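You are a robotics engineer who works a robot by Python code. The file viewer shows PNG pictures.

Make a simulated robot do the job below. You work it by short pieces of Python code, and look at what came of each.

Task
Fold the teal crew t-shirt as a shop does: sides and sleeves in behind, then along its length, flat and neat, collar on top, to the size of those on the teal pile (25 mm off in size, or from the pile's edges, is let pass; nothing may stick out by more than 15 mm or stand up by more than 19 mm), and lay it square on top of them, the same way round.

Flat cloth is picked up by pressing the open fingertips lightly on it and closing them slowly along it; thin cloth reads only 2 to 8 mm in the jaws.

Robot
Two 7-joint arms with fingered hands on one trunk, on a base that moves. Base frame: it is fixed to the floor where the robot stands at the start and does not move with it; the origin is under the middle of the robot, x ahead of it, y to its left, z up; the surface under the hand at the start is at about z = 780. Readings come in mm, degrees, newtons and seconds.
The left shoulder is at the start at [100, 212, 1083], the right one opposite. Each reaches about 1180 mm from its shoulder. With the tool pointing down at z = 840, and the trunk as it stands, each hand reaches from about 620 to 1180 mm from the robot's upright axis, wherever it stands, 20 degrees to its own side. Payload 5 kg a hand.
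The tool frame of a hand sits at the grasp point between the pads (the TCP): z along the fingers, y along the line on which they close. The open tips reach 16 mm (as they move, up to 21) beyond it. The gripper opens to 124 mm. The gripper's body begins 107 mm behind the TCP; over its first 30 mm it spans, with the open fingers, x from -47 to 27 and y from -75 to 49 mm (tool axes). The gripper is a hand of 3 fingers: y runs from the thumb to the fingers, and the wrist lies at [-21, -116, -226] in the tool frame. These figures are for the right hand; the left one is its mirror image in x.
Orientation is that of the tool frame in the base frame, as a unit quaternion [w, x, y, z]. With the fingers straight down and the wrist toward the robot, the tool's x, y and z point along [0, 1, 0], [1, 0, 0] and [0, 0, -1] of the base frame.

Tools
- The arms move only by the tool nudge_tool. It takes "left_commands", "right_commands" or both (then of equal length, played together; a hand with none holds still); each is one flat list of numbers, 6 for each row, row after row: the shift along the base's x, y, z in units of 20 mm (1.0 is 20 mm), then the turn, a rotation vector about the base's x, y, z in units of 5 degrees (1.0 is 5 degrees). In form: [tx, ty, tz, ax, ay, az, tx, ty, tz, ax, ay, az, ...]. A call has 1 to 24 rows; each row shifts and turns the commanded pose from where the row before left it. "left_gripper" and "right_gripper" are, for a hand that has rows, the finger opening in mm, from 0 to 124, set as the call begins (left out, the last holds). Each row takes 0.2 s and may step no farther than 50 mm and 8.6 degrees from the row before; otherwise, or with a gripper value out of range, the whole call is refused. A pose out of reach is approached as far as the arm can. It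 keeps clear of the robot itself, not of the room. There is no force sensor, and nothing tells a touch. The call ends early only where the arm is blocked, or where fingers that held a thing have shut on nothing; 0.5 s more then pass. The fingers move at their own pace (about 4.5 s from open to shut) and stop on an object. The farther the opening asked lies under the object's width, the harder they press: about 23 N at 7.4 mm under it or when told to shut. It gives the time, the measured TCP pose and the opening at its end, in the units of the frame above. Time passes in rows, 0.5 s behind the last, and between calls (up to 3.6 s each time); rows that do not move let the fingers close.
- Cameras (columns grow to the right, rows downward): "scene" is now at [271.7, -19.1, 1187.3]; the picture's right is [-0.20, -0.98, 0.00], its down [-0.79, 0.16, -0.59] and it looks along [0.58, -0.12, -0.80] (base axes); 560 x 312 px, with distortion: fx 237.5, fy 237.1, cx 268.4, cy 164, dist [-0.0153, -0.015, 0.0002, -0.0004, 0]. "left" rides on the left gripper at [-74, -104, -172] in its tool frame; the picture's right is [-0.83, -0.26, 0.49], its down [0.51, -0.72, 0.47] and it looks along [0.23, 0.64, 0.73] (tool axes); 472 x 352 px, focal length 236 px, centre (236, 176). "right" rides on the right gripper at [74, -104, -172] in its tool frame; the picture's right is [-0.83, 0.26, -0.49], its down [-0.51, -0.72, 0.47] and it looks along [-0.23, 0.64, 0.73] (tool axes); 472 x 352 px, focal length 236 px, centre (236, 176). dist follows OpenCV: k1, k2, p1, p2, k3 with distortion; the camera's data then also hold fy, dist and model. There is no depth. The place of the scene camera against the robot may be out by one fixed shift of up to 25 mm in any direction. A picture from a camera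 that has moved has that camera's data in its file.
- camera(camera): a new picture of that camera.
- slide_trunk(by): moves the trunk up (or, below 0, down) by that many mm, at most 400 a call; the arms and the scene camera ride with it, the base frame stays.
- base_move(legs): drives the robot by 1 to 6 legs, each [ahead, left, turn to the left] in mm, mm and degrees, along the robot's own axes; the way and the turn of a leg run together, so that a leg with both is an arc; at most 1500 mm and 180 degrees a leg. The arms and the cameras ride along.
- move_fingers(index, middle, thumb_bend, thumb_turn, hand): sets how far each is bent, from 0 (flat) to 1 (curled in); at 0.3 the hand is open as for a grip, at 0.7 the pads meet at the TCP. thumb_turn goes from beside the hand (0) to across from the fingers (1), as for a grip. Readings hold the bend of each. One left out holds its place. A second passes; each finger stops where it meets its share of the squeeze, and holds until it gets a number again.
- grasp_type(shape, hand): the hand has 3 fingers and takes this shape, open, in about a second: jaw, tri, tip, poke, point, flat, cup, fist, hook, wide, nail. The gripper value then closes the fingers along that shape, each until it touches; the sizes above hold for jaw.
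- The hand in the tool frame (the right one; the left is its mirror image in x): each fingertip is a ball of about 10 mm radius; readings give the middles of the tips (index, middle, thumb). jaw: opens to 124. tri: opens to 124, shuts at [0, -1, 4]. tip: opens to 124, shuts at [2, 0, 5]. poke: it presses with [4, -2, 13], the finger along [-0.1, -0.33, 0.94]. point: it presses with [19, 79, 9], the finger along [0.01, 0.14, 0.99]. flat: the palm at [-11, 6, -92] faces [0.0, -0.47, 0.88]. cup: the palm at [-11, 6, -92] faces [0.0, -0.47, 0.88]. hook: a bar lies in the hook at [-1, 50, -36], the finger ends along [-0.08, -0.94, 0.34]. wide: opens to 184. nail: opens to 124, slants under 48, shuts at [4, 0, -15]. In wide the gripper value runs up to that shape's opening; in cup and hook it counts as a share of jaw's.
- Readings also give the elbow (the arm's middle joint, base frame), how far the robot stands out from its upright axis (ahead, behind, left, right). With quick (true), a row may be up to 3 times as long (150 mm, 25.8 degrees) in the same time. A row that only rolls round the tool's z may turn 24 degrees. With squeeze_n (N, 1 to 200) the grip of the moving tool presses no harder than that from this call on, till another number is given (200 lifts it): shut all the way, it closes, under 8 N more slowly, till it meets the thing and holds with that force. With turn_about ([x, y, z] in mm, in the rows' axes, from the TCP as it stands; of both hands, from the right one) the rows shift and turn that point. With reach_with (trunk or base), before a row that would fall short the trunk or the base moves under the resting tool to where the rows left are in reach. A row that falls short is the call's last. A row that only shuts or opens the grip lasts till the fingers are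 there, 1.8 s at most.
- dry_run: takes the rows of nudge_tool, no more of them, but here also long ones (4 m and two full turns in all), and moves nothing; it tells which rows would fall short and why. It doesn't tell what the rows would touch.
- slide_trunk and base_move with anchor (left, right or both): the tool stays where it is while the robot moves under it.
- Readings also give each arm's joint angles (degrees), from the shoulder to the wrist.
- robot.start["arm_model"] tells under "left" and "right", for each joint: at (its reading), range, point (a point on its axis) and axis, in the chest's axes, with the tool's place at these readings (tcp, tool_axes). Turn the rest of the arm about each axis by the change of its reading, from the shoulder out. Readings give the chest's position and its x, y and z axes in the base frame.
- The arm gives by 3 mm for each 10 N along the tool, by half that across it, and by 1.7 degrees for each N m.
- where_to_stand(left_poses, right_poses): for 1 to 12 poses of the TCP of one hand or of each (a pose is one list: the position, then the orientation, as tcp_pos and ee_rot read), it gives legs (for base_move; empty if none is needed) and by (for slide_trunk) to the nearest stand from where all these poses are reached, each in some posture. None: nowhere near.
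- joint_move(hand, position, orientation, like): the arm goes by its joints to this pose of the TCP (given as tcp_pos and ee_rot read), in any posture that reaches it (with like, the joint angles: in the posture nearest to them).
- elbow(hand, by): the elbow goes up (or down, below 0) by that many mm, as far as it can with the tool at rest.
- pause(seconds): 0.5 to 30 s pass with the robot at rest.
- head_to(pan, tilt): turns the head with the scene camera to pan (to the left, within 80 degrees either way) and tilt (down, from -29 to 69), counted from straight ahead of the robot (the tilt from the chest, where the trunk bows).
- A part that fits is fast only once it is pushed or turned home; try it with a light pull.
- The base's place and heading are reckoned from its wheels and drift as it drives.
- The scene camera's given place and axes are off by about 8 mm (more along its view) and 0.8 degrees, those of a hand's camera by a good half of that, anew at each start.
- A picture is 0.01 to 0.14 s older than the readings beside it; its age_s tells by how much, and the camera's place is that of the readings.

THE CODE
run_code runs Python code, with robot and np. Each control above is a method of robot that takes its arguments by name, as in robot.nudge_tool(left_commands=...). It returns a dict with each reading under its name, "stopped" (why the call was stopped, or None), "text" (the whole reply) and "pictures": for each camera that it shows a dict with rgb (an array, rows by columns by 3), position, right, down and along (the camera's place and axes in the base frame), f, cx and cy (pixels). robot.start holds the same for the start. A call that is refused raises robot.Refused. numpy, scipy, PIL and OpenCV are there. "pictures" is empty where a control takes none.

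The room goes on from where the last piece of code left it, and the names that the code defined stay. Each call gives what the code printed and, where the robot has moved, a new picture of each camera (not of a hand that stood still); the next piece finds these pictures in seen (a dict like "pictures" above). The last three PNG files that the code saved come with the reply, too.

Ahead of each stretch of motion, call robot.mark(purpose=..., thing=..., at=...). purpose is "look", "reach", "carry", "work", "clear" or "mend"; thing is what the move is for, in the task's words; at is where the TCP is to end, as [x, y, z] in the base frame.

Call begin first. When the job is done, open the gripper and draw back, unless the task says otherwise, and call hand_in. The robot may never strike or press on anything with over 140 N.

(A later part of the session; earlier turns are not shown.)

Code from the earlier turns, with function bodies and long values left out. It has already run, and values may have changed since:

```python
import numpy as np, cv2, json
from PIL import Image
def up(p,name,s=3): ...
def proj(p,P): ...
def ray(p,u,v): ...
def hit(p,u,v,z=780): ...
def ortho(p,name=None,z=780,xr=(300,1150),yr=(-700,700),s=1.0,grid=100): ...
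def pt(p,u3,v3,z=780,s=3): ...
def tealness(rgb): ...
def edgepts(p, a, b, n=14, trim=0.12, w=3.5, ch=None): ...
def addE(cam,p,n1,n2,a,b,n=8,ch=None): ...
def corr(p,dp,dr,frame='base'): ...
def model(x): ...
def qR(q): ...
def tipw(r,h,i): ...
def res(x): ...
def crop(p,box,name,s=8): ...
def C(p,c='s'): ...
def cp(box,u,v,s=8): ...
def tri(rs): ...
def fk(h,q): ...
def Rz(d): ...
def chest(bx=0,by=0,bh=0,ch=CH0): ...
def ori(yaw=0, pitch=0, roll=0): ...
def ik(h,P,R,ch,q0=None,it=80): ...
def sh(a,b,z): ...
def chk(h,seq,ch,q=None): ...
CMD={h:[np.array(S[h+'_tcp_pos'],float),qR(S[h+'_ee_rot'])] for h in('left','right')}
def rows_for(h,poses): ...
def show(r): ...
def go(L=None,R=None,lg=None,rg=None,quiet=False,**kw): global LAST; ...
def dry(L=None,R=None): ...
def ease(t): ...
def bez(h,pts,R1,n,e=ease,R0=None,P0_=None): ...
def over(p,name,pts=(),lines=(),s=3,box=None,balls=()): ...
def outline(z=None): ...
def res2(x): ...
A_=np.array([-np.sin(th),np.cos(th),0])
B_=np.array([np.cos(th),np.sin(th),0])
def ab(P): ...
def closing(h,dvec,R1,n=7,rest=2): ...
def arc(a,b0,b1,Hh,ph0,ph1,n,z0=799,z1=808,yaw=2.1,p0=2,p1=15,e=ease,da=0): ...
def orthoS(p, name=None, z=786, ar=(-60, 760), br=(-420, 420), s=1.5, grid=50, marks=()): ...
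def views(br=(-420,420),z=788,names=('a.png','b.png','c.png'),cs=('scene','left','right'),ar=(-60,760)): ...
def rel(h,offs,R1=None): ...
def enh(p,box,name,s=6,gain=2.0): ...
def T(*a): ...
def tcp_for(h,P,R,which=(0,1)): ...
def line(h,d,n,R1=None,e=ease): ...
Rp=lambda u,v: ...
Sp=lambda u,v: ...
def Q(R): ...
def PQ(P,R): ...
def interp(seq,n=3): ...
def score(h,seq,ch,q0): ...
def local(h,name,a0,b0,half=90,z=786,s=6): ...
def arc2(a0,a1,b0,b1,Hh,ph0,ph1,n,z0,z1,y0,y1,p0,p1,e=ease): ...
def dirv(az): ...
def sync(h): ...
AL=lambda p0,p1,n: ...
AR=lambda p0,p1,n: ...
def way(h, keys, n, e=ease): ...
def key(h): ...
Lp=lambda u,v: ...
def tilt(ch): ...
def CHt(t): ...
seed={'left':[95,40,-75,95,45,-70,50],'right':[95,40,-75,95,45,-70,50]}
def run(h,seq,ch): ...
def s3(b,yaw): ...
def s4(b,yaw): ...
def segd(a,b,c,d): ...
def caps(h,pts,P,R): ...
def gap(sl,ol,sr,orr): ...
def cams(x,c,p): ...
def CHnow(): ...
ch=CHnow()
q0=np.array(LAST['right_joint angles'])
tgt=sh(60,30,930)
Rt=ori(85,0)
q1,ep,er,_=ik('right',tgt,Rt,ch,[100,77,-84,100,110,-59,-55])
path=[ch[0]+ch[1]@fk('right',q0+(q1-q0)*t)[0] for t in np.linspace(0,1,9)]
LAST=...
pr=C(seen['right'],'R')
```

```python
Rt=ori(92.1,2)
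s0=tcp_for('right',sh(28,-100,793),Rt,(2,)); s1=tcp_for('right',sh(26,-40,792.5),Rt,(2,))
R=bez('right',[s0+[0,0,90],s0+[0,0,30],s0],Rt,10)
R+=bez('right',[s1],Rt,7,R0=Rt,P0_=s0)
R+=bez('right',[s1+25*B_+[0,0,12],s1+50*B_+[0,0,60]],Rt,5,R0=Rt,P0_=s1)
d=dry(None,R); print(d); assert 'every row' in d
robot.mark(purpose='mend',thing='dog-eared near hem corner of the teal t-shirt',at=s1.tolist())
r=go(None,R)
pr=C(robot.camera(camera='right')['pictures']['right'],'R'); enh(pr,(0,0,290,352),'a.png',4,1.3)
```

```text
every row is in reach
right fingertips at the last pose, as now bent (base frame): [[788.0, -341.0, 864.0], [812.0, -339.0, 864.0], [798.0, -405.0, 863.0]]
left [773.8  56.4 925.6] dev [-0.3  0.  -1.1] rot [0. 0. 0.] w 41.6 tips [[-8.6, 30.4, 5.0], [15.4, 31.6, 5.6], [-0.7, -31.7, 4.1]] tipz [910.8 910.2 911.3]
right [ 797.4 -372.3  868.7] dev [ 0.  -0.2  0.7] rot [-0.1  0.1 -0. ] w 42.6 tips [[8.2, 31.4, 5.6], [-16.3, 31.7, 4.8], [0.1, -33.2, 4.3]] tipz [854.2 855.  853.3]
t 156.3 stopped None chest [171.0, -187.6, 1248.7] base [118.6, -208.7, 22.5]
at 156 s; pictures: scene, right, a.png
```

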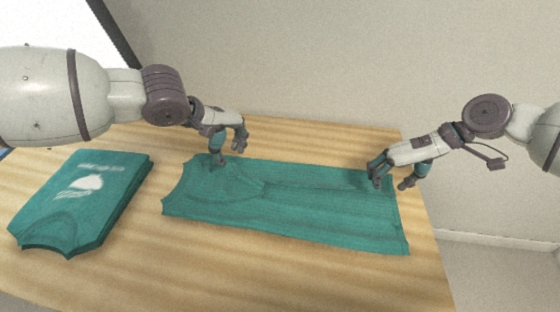

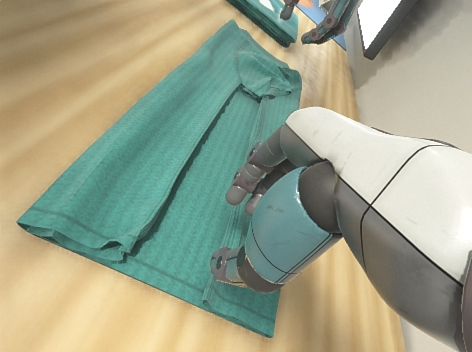

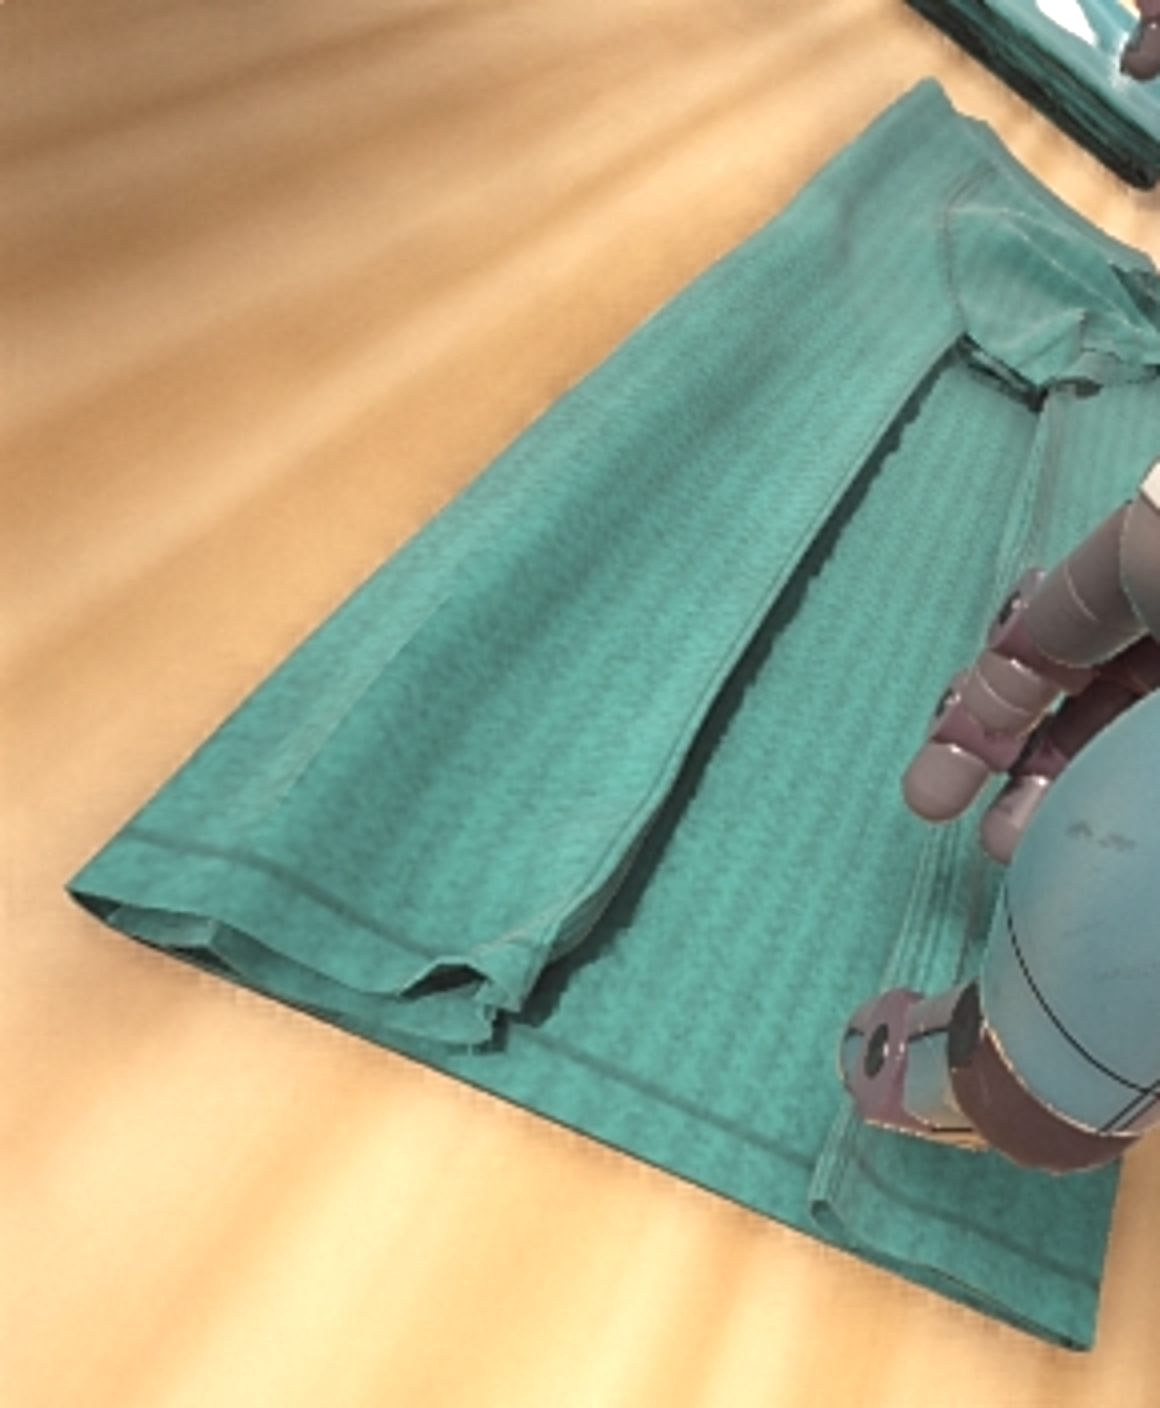

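```python
gL=sh(45,-111,828); gR=sh(47,101,828)
L=bez('left',[gL+150*A_+[0,0,110],gL+[0,0,60],gL],ori(-87.9,1.5),18); R=bez('right',[gR+[0,0,40],gR],ori(92.1,1.5),18)
d=dry(L,R); print(d); assert 'every row' in d
robot.mark(purpose='reach',thing='hem corners of the teal t-shirt',at=sh(45,-111,797).tolist())
r=go(L,R); print(r['left_joint angles'],r['right_joint angles'])
pL=local('left','a.png',60,-100,z=790); pR=local('right','b.png',60,80,z=790)
```

```text
every row is in reach
left fingertips at the last pose, as now bent (base frame): [[670.0, -422.0, 822.0], [693.0, -422.0, 822.0], [675.0, -358.0, 822.0]]
right fingertips at the last pose, as now bent (base frame): [[879.0, -350.0, 824.0], [903.0, -348.0, 824.0], [890.0, -413.0, 823.0]]
Traceback (most recent call last):
  File "code71", line 6, in <module>
    r=go(L,R); print(r['left_joint angles'],r['right_joint angles'])
  File "code9", line 22, in go
    r=robot.nudge_tool(**a); LAST=r
Refused: row 6 steps farther than a row can; nothing moved
at 156 s; pictures: scene
```

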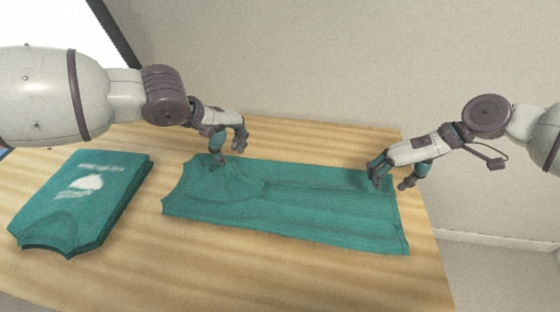

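```python
L=bez('left',[gL+200*A_+[0,0,110],gL+[0,0,60],gL],ori(-87.9,1.5),22); R=bez('right',[gR+[0,0,40],gR],ori(92.1,1.5),22)
r=go(L,R); print(r['left_joint angles'],r['right_joint angles'])
pL=local('left','a.png',60,-100,z=790); pR=local('right','b.png',60,80,z=790)
```

```text
left [ 676.8 -390.3  827.1] dev [-0.   0.3 -0.9] rot [ 0.4 -0.1 -0. ] w 41.6 tips [[-8.6, 30.4, 5.0], [15.4, 31.6, 5.6], [-0.7, -31.7, 4.1]] tipz [812.7 812.2 812.4]
right [ 888.9 -380.3  828.2] dev [0.3 0.4 0.2] rot [ 0.4  0.1 -0. ] w 42.6 tips [[8.2, 31.4, 5.6], [-16.3, 31.7, 4.8], [0.1, -33.2, 4.3]] tipz [813.7 814.5 812.8]
t 161.0 stopped None chest [171.0, -187.5, 1248.2] base [118.6, -208.7, 22.5]
[105.6, -2.1, -101.8, 94.3, 87.8, -42.6, -16.8] [97.3, 76.4, -88.9, 93.1, 122.8, -52.6, -70.8]
left [[  15. -120.]
 [  14.  -96.]
 [  77. -112.]]
right [[ 79.  93.]
 [ 79. 118.]
 [ 14. 101.]]
at 161 s; pictures: scene, right, left, a.png, b.png
```

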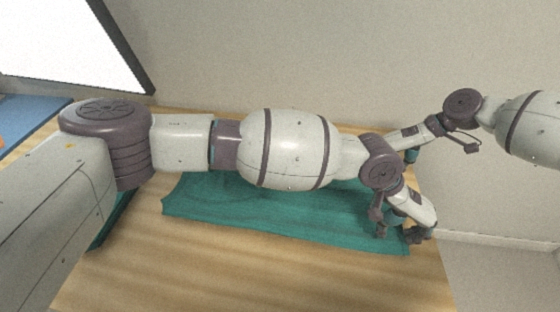

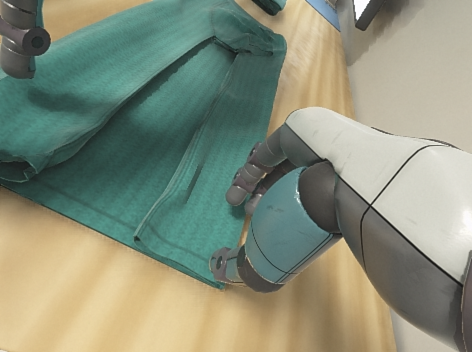

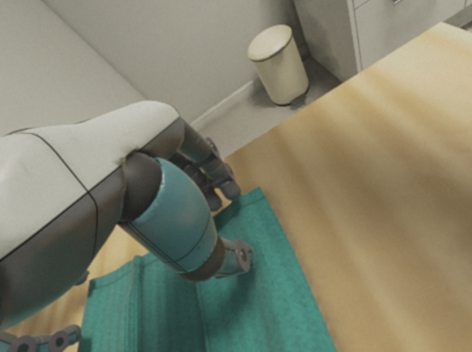

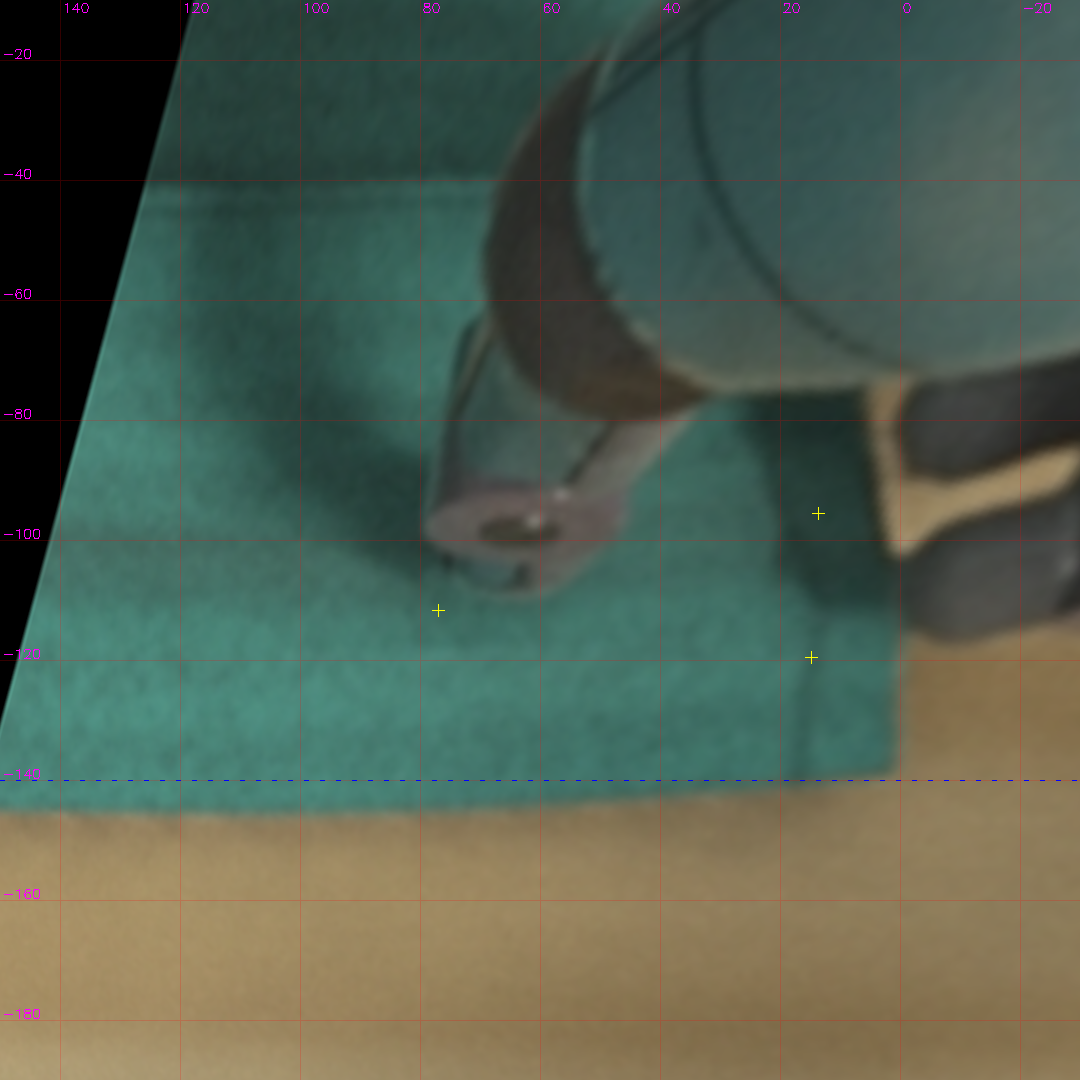

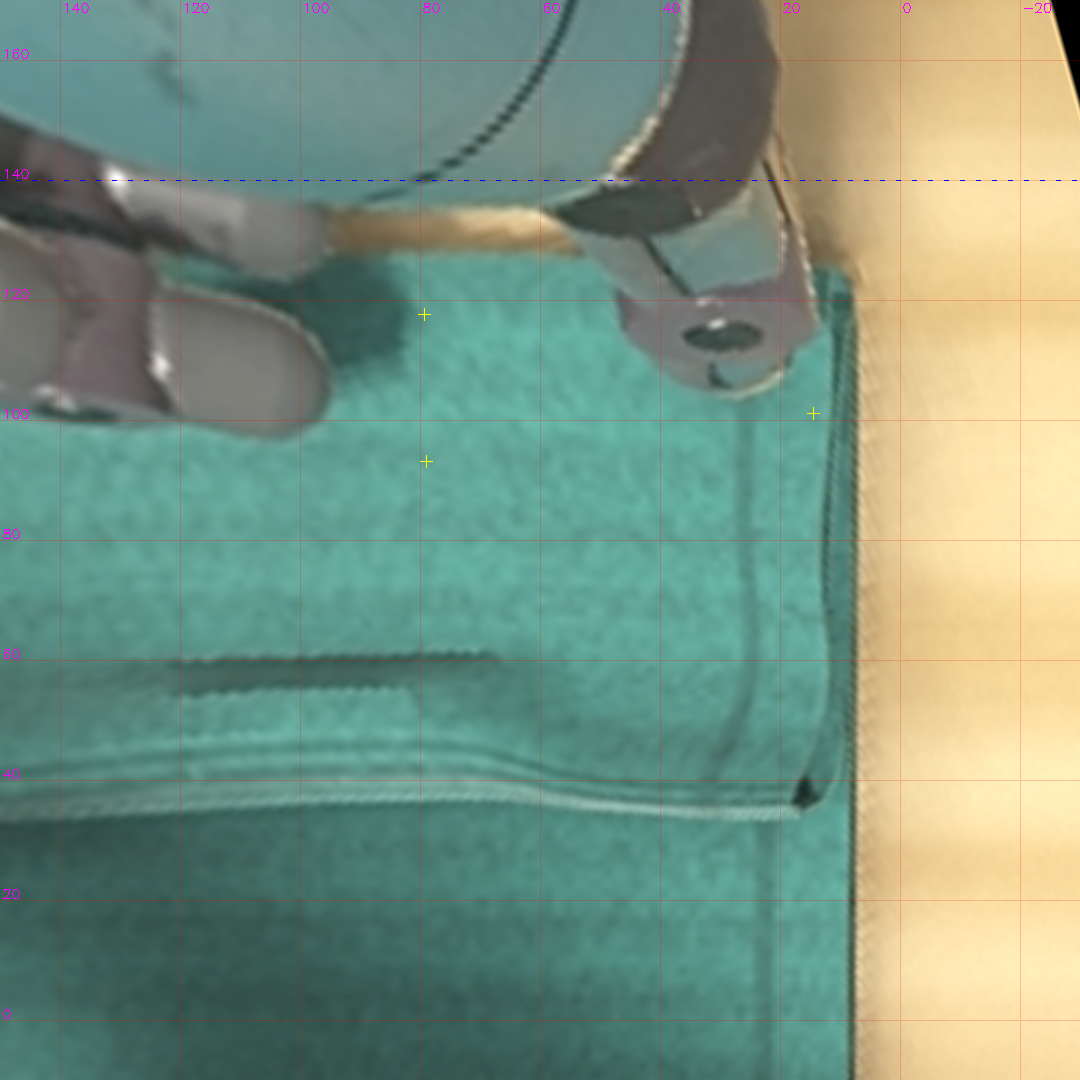

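```python
import inspect
V=views()
Image.fromarray(np.ascontiguousarray(V['scene']['rgb'])).resize((1120,624),Image.BICUBIC).save('c.png')
```

```text
at 161 s; pictures: a.png, b.png, c.png
```

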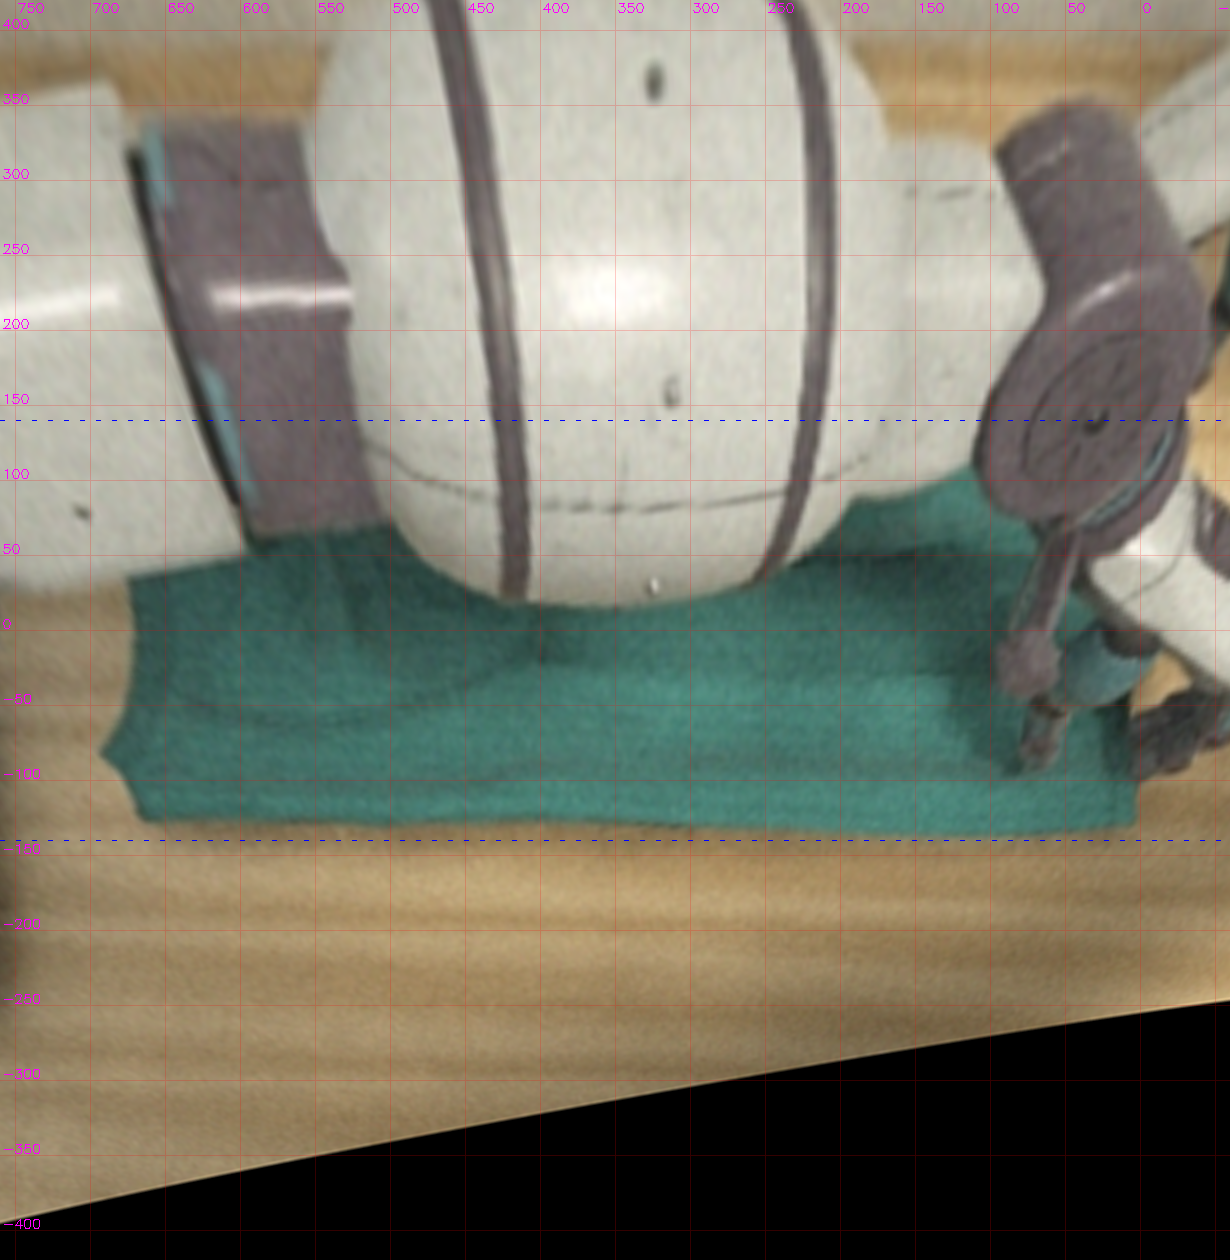

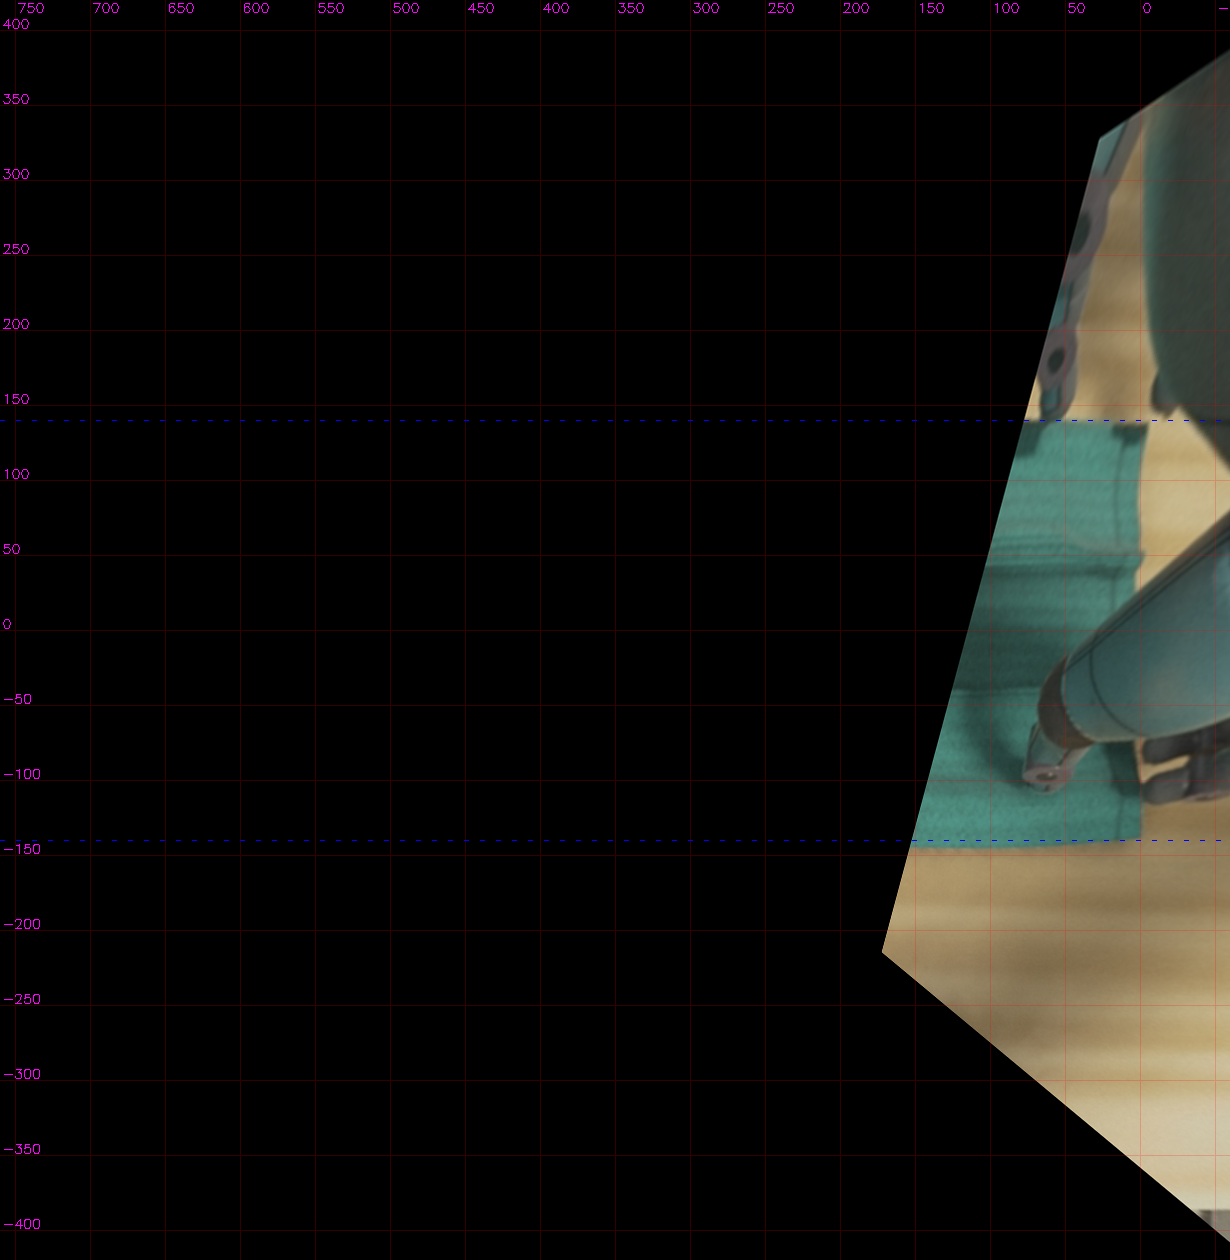

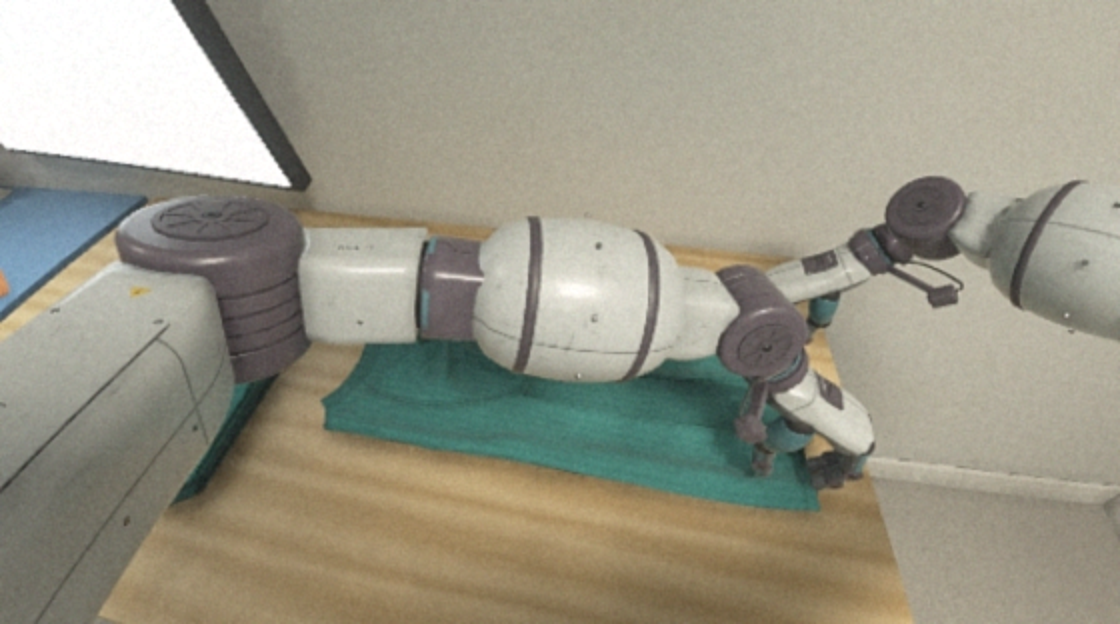

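```python
robot.mark(purpose='reach',thing='hem corners of the teal t-shirt',at=list(sh(43,-111,796)))
L=bez('left',[sh(43,-111,810),sh(43,-111,796)],CMD['left'][1],5)
R=bez('right',[sh(48,102,810),sh(48,102,796)],CMD['right'][1],5)
assert 'every row' in dry(L,R)
r=go(L,R)
pl=local('left','a.png',50,-100); pr=local('right','b.png',50,100)
```

```text
left [ 676.4 -393.   799.8] dev [-0.5 -0.4  3.8] rot [ 0.4 -0.1  0.1] w 43.8 tips [[-8.6, 30.4, 5.0], [14.4, 31.3, 5.3], [1.5, -33.2, 2.9]] tipz [785.4 785.2 786.2]
right [ 888.8 -379.4  799.3] dev [-0.8  0.3  3.3] rot [ 0.5 -0.1 -0. ] w 43.0 tips [[8.2, 31.4, 5.6], [-16.3, 31.7, 4.8], [-1.1, -33.3, 3.9]] tipz [784.7 785.6 784.3]
t 162.4 stopped None chest [169.1, -187.2, 1248.7] base [118.5, -208.7, 22.5]
left [[  12. -120.]
 [  11.  -97.]
 [  76. -110.]]
right [[ 80.  93.]
 [ 80. 118.]
 [ 15. 102.]]
at 162 s; pictures: scene, right, left, a.png, b.png
```

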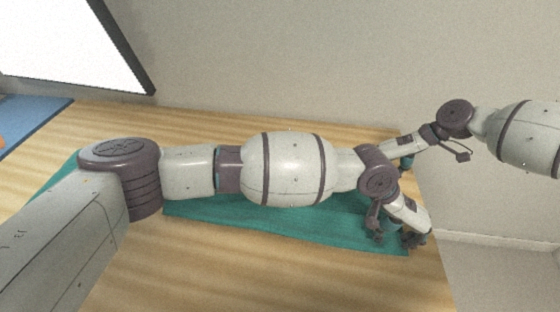

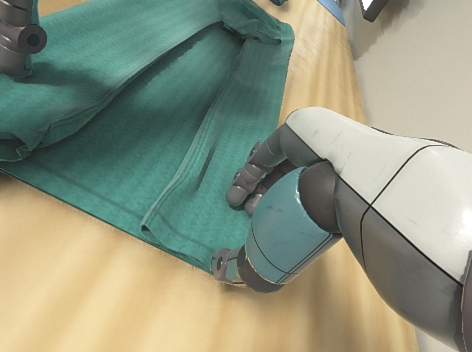

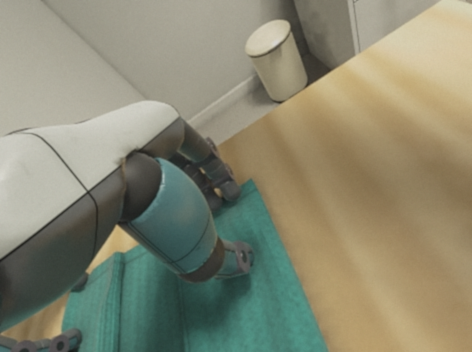

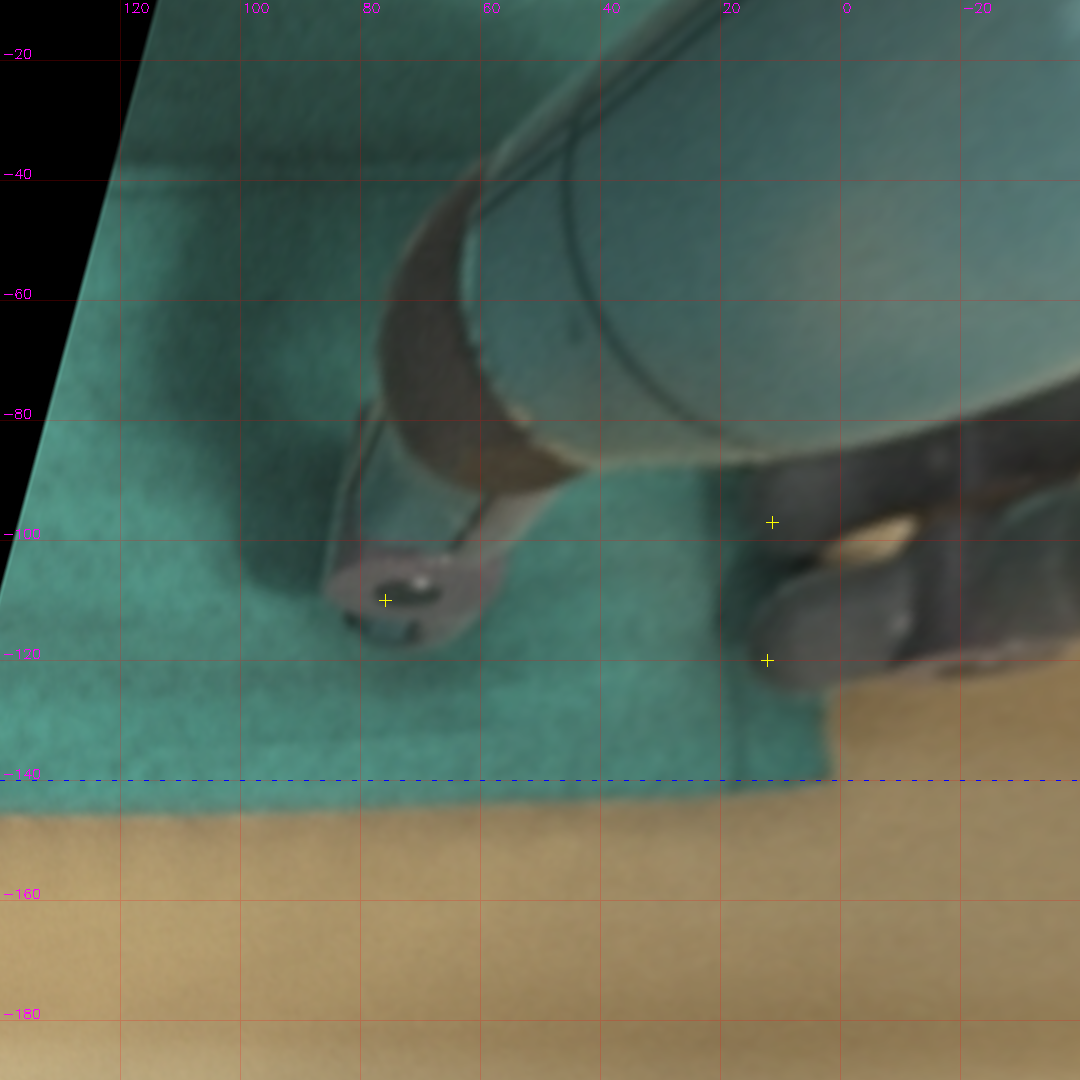

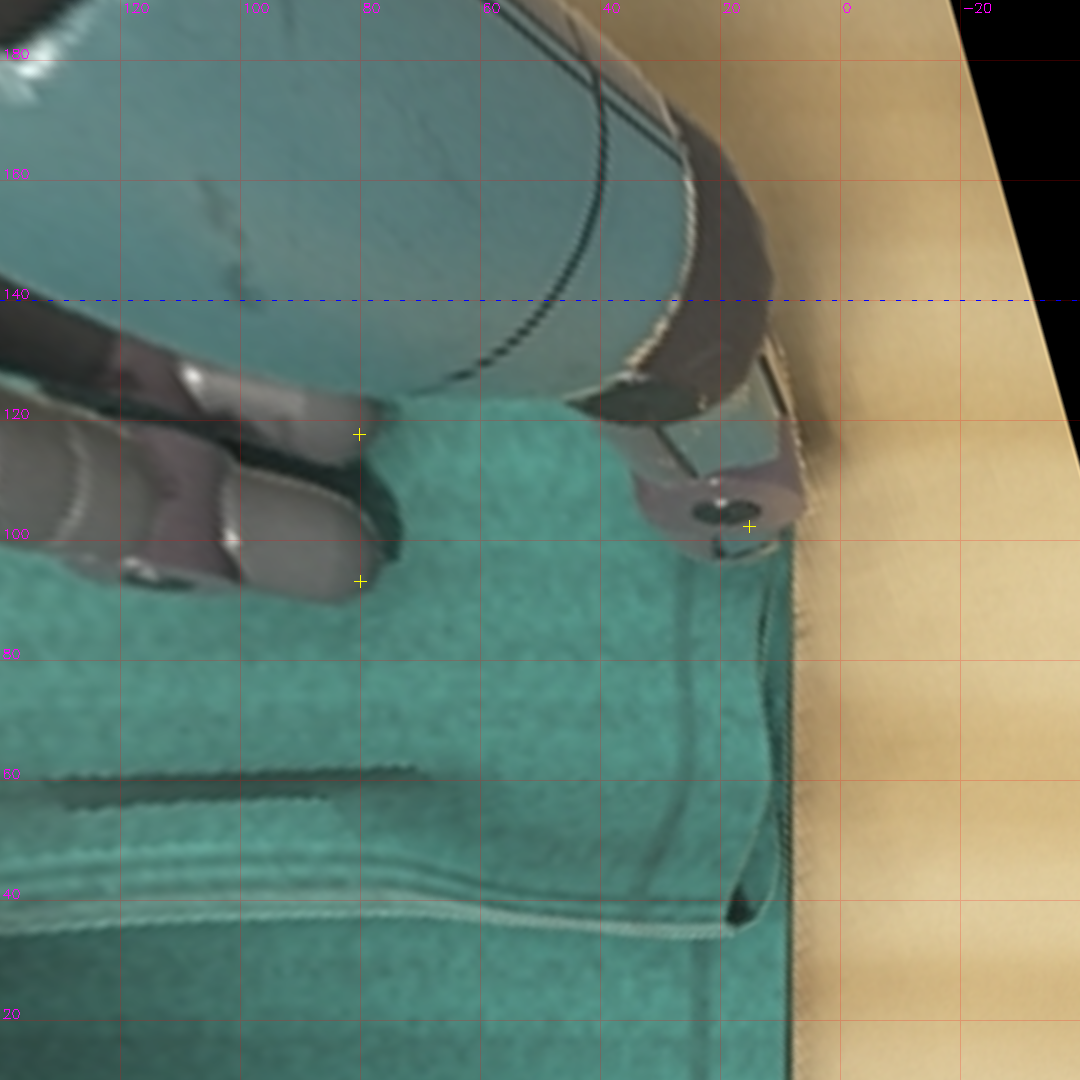

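```python
robot.mark(purpose='work',thing='fold the teal t-shirt along its length: pinch and lift the hem',at=list(sh(75,-111,838)))
L=closing('left',22*A_+[0,0,0.3],CMD['left'][1],9,2); R=closing('right',22*A_,CMD['right'][1],9,2)
assert 'every row' in dry(L,R)
r=go(L,R,lg=0,rg=0)
L=rel('left',[(0,0,5),(2,0,14),(5,0,27),(9,0,40)]); R=rel('right',[(0,0,5),(2,0,14),(5,0,27),(9,0,40)])
assert 'every row' in dry(L,R)
r=go(L,R)
for h,n in(('left','a.png'),('right','b.png')):
    p=robot.camera(camera=h)['pictures'][h]; Image.fromarray(p['rgb']).resize((1180,880),Image.BICUBIC).save(n)
```

```text
left [ 675.  -372.3  799.9] dev [-1.1 -1.7  3.6] rot [ 0.2 -0.1  0.1] w 0.0 tips [[-9.7, 4.4, 4.9], [16.4, 5.8, 5.4], [0.2, -12.9, 3.6]] tipz [785.1 784.7 786. ]
right [ 888.8 -357.7  799.8] dev [0.  0.  3.8] rot [ 0.5 -0.1 -0. ] w 0.0 tips [[7.8, 4.9, 5.1], [-14.8, 6.5, 5.3], [-0.8, -16.6, 5.4]] tipz [784.8 784.8 783.8]
t 165.0 stopped None chest [169.4, -187.5, 1248.4] base [118.6, -208.7, 22.5]
left [ 675.4 -362.1  835.1] dev [-0.4 -0.5 -1.2] rot [0.2 0.1 0.1] w 0.0 tips [[-5.6, 5.4, 5.3], [16.4, 5.8, 5.4], [2.3, -11.3, 3.8]] tipz [819.9 819.8 821. ]
right [ 889.  -348.7  836.5] dev [0.6 0.  0.5] rot [ 0.4 -0.  -0. ] w 0.0 tips [[7.8, 4.9, 5.1], [-14.8, 6.5, 5.3], [0.0, -16.1, 5.0]] tipz [821.6 821.4 821. ]
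t 166.7 stopped None chest [171.0, -187.5, 1248.1] base [118.5, -208.7, 22.5]
at 167 s; pictures: scene, right, left, a.png, b.png
```

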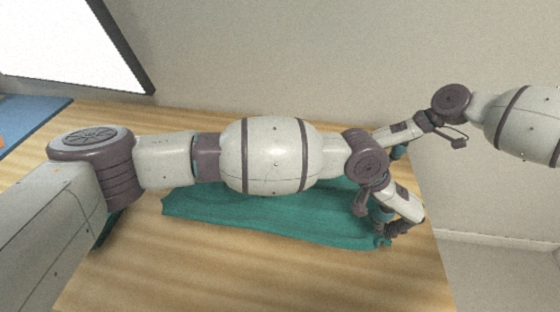

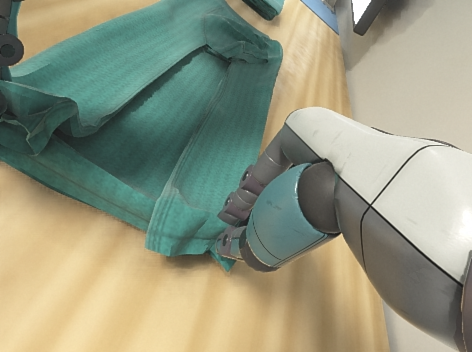

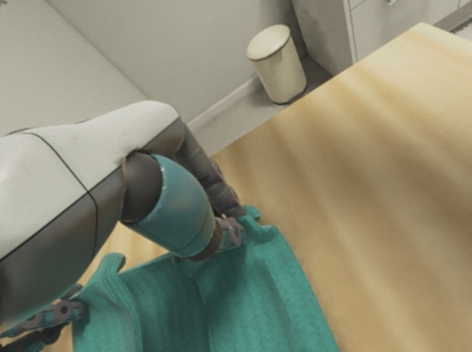

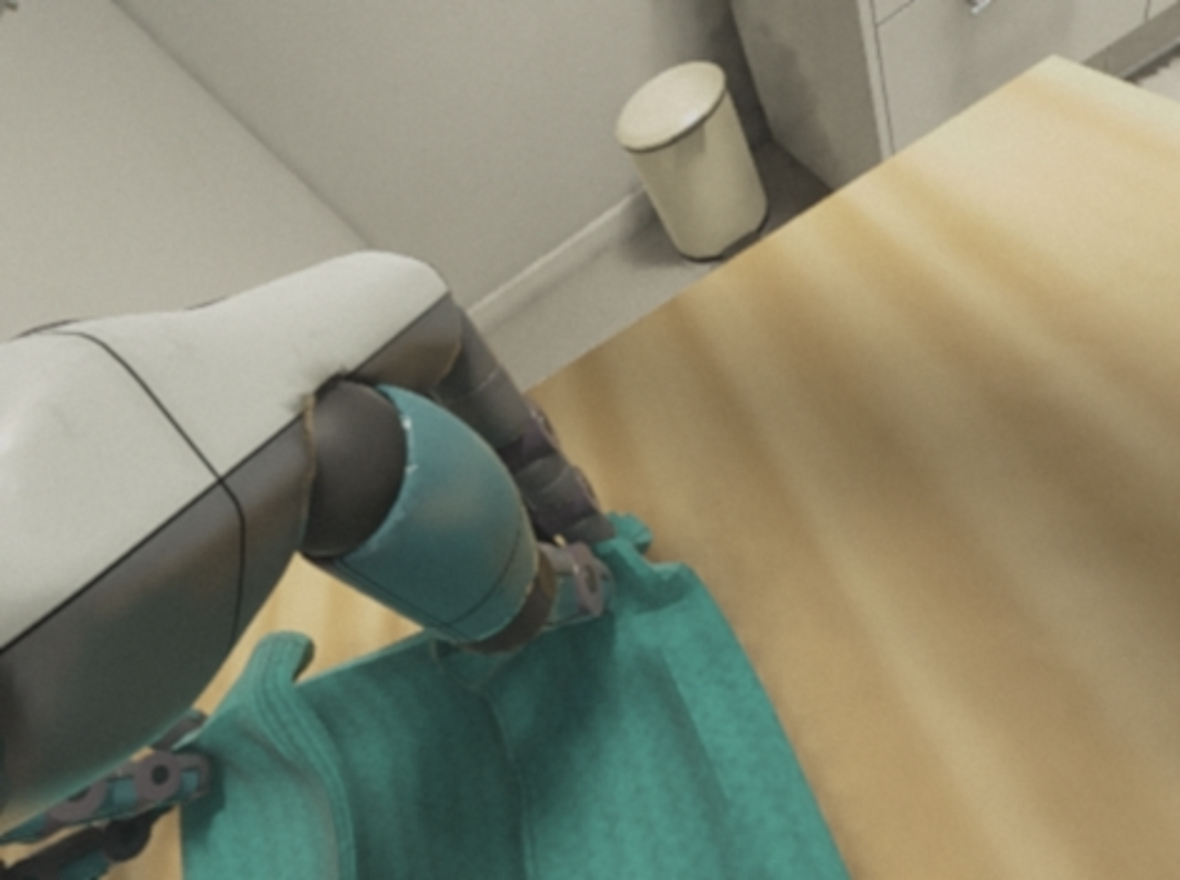

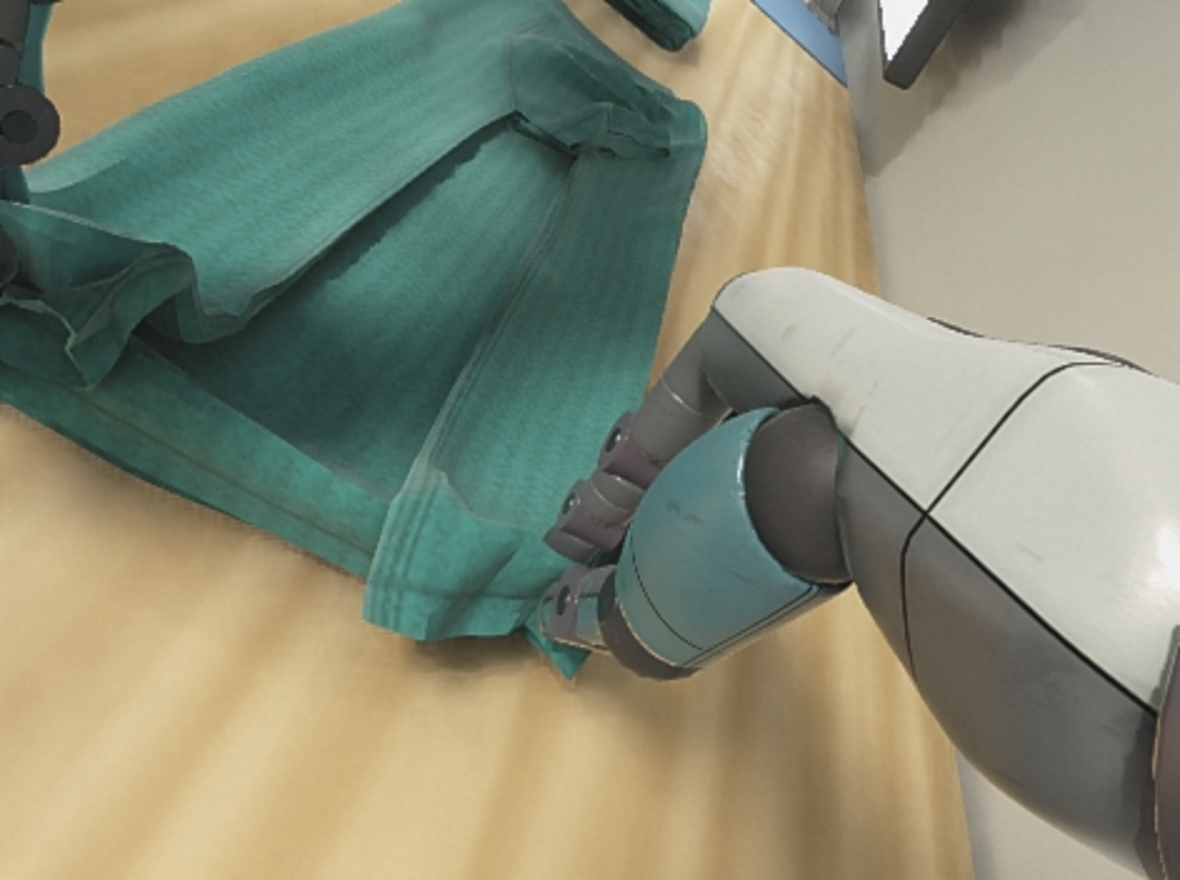

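```python
kl,kr=key('left'),key('right'); print(np.round(kl,1),np.round(kr,1))
def hem_path(k,b1,a_end=612,z_end=826):
    prof=[(0.17,175,925),(0.38,305,1018),(0.48,370,1032),(0.58,430,1000),(0.8,540,895),(1,a_end,z_end)]
    return [k]+[(u,a+(k[1]-76)*1.0,k[2]+(b1-k[2])*u,z,k[4],k[5]) for u,a,z in prof]
soft=lambda t:0.45*t+0.55*ease(t)
L=way('left',hem_path(kl,-108),24,soft); R=way('right',hem_path(kr,105),24,soft)
P=np.array([CMD['left'][0]]+[p for p,_ in L]); print(np.linalg.norm(np.diff(P,axis=0),axis=1).round())
print([(int(ab(p)[0]),int(p[2]),int((ab(p)[0]+64+p[2]-795)/2)) for p,_ in L])
print(dry(L,R))
```

```text
[   0.    74.  -111.   836.3  -87.9    1.5] [  0.   79.  102.  836.   92.1   1.5]
[17. 21. 25. 28. 31. 33. 37. 38. 38. 35. 36. 34. 37. 36. 37. 37. 34. 29. 24. 21. 18. 15. 12.  9.]
[(86, 848, 101), (101, 862, 116), (119, 879, 134), (140, 898, 153), (164, 917, 175), (190, 939, 199), (218, 963, 225), (247, 987, 252), (279, 1007, 278), (312, 1020, 301), (346, 1029, 322), (380, 1029, 339), (412, 1011, 346), (442, 989, 350), (469, 965, 351), (495, 939, 351), (518, 914, 351), (538, 894, 351), (556, 877, 351), (571, 863, 351), (584, 850, 351), (594, 840, 352), (603, 832, 352), (609, 826, 352)]
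every row is in reach
left fingertips at the last pose, as now bent (base frame): [[652.0, 168.0, 820.0], [674.0, 169.0, 820.0], [660.0, 186.0, 820.0]]
right fingertips at the last pose, as now bent (base frame): [[863.0, 192.0, 820.0], [886.0, 193.0, 821.0], [872.0, 171.0, 821.0]]
at 167 s; pictures: scene
```

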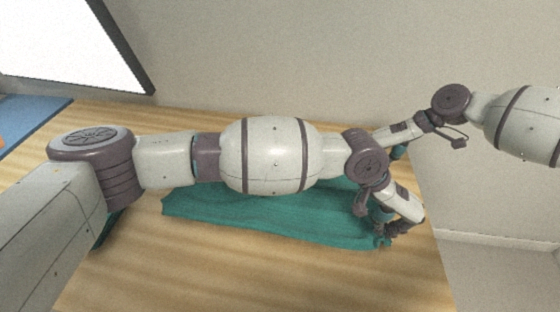

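```python
robot.mark(purpose='work',thing='fold the teal t-shirt along its length: hem over to the shoulders',at=list(L[-1][0]))
HL,HR=L,R
r=go(HL[:11],HR[:11])
for h,n in(('left','a.png'),('right','b.png'),('scene','c.png')):
    p=robot.camera(camera=h)['pictures'][h]; Image.fromarray(p['rgb']).resize((p['rgb'].shape[1]*2,p['rgb'].shape[0]*2),Image.BICUBIC).save(n)
```

```text
left [ 666.   -88.1 1028.6] dev [-1.   0.8 -1.3] rot [0.2 0.1 0.2] w 0.0 tips [[-5.6, 5.4, 5.3], [16.4, 5.8, 5.4], [2.3, -11.3, 3.8]] tipz [1013.4 1013.3 1014.5]
right [ 879.3  -74.2 1030.4] dev [-0.4  1.8  0.5] rot [ 0.4 -0.  -0. ] w 0.0 tips [[7.8, 4.9, 5.1], [-14.8, 6.5, 5.3], [0.0, -16.1, 5.0]] tipz [1015.5 1015.3 1014.9]
t 170.1 stopped None chest [170.9, -187.4, 1248.0] base [118.6, -208.6, 22.5]
at 171 s; pictures: scene, right, left, a.png, b.png, c.png
```

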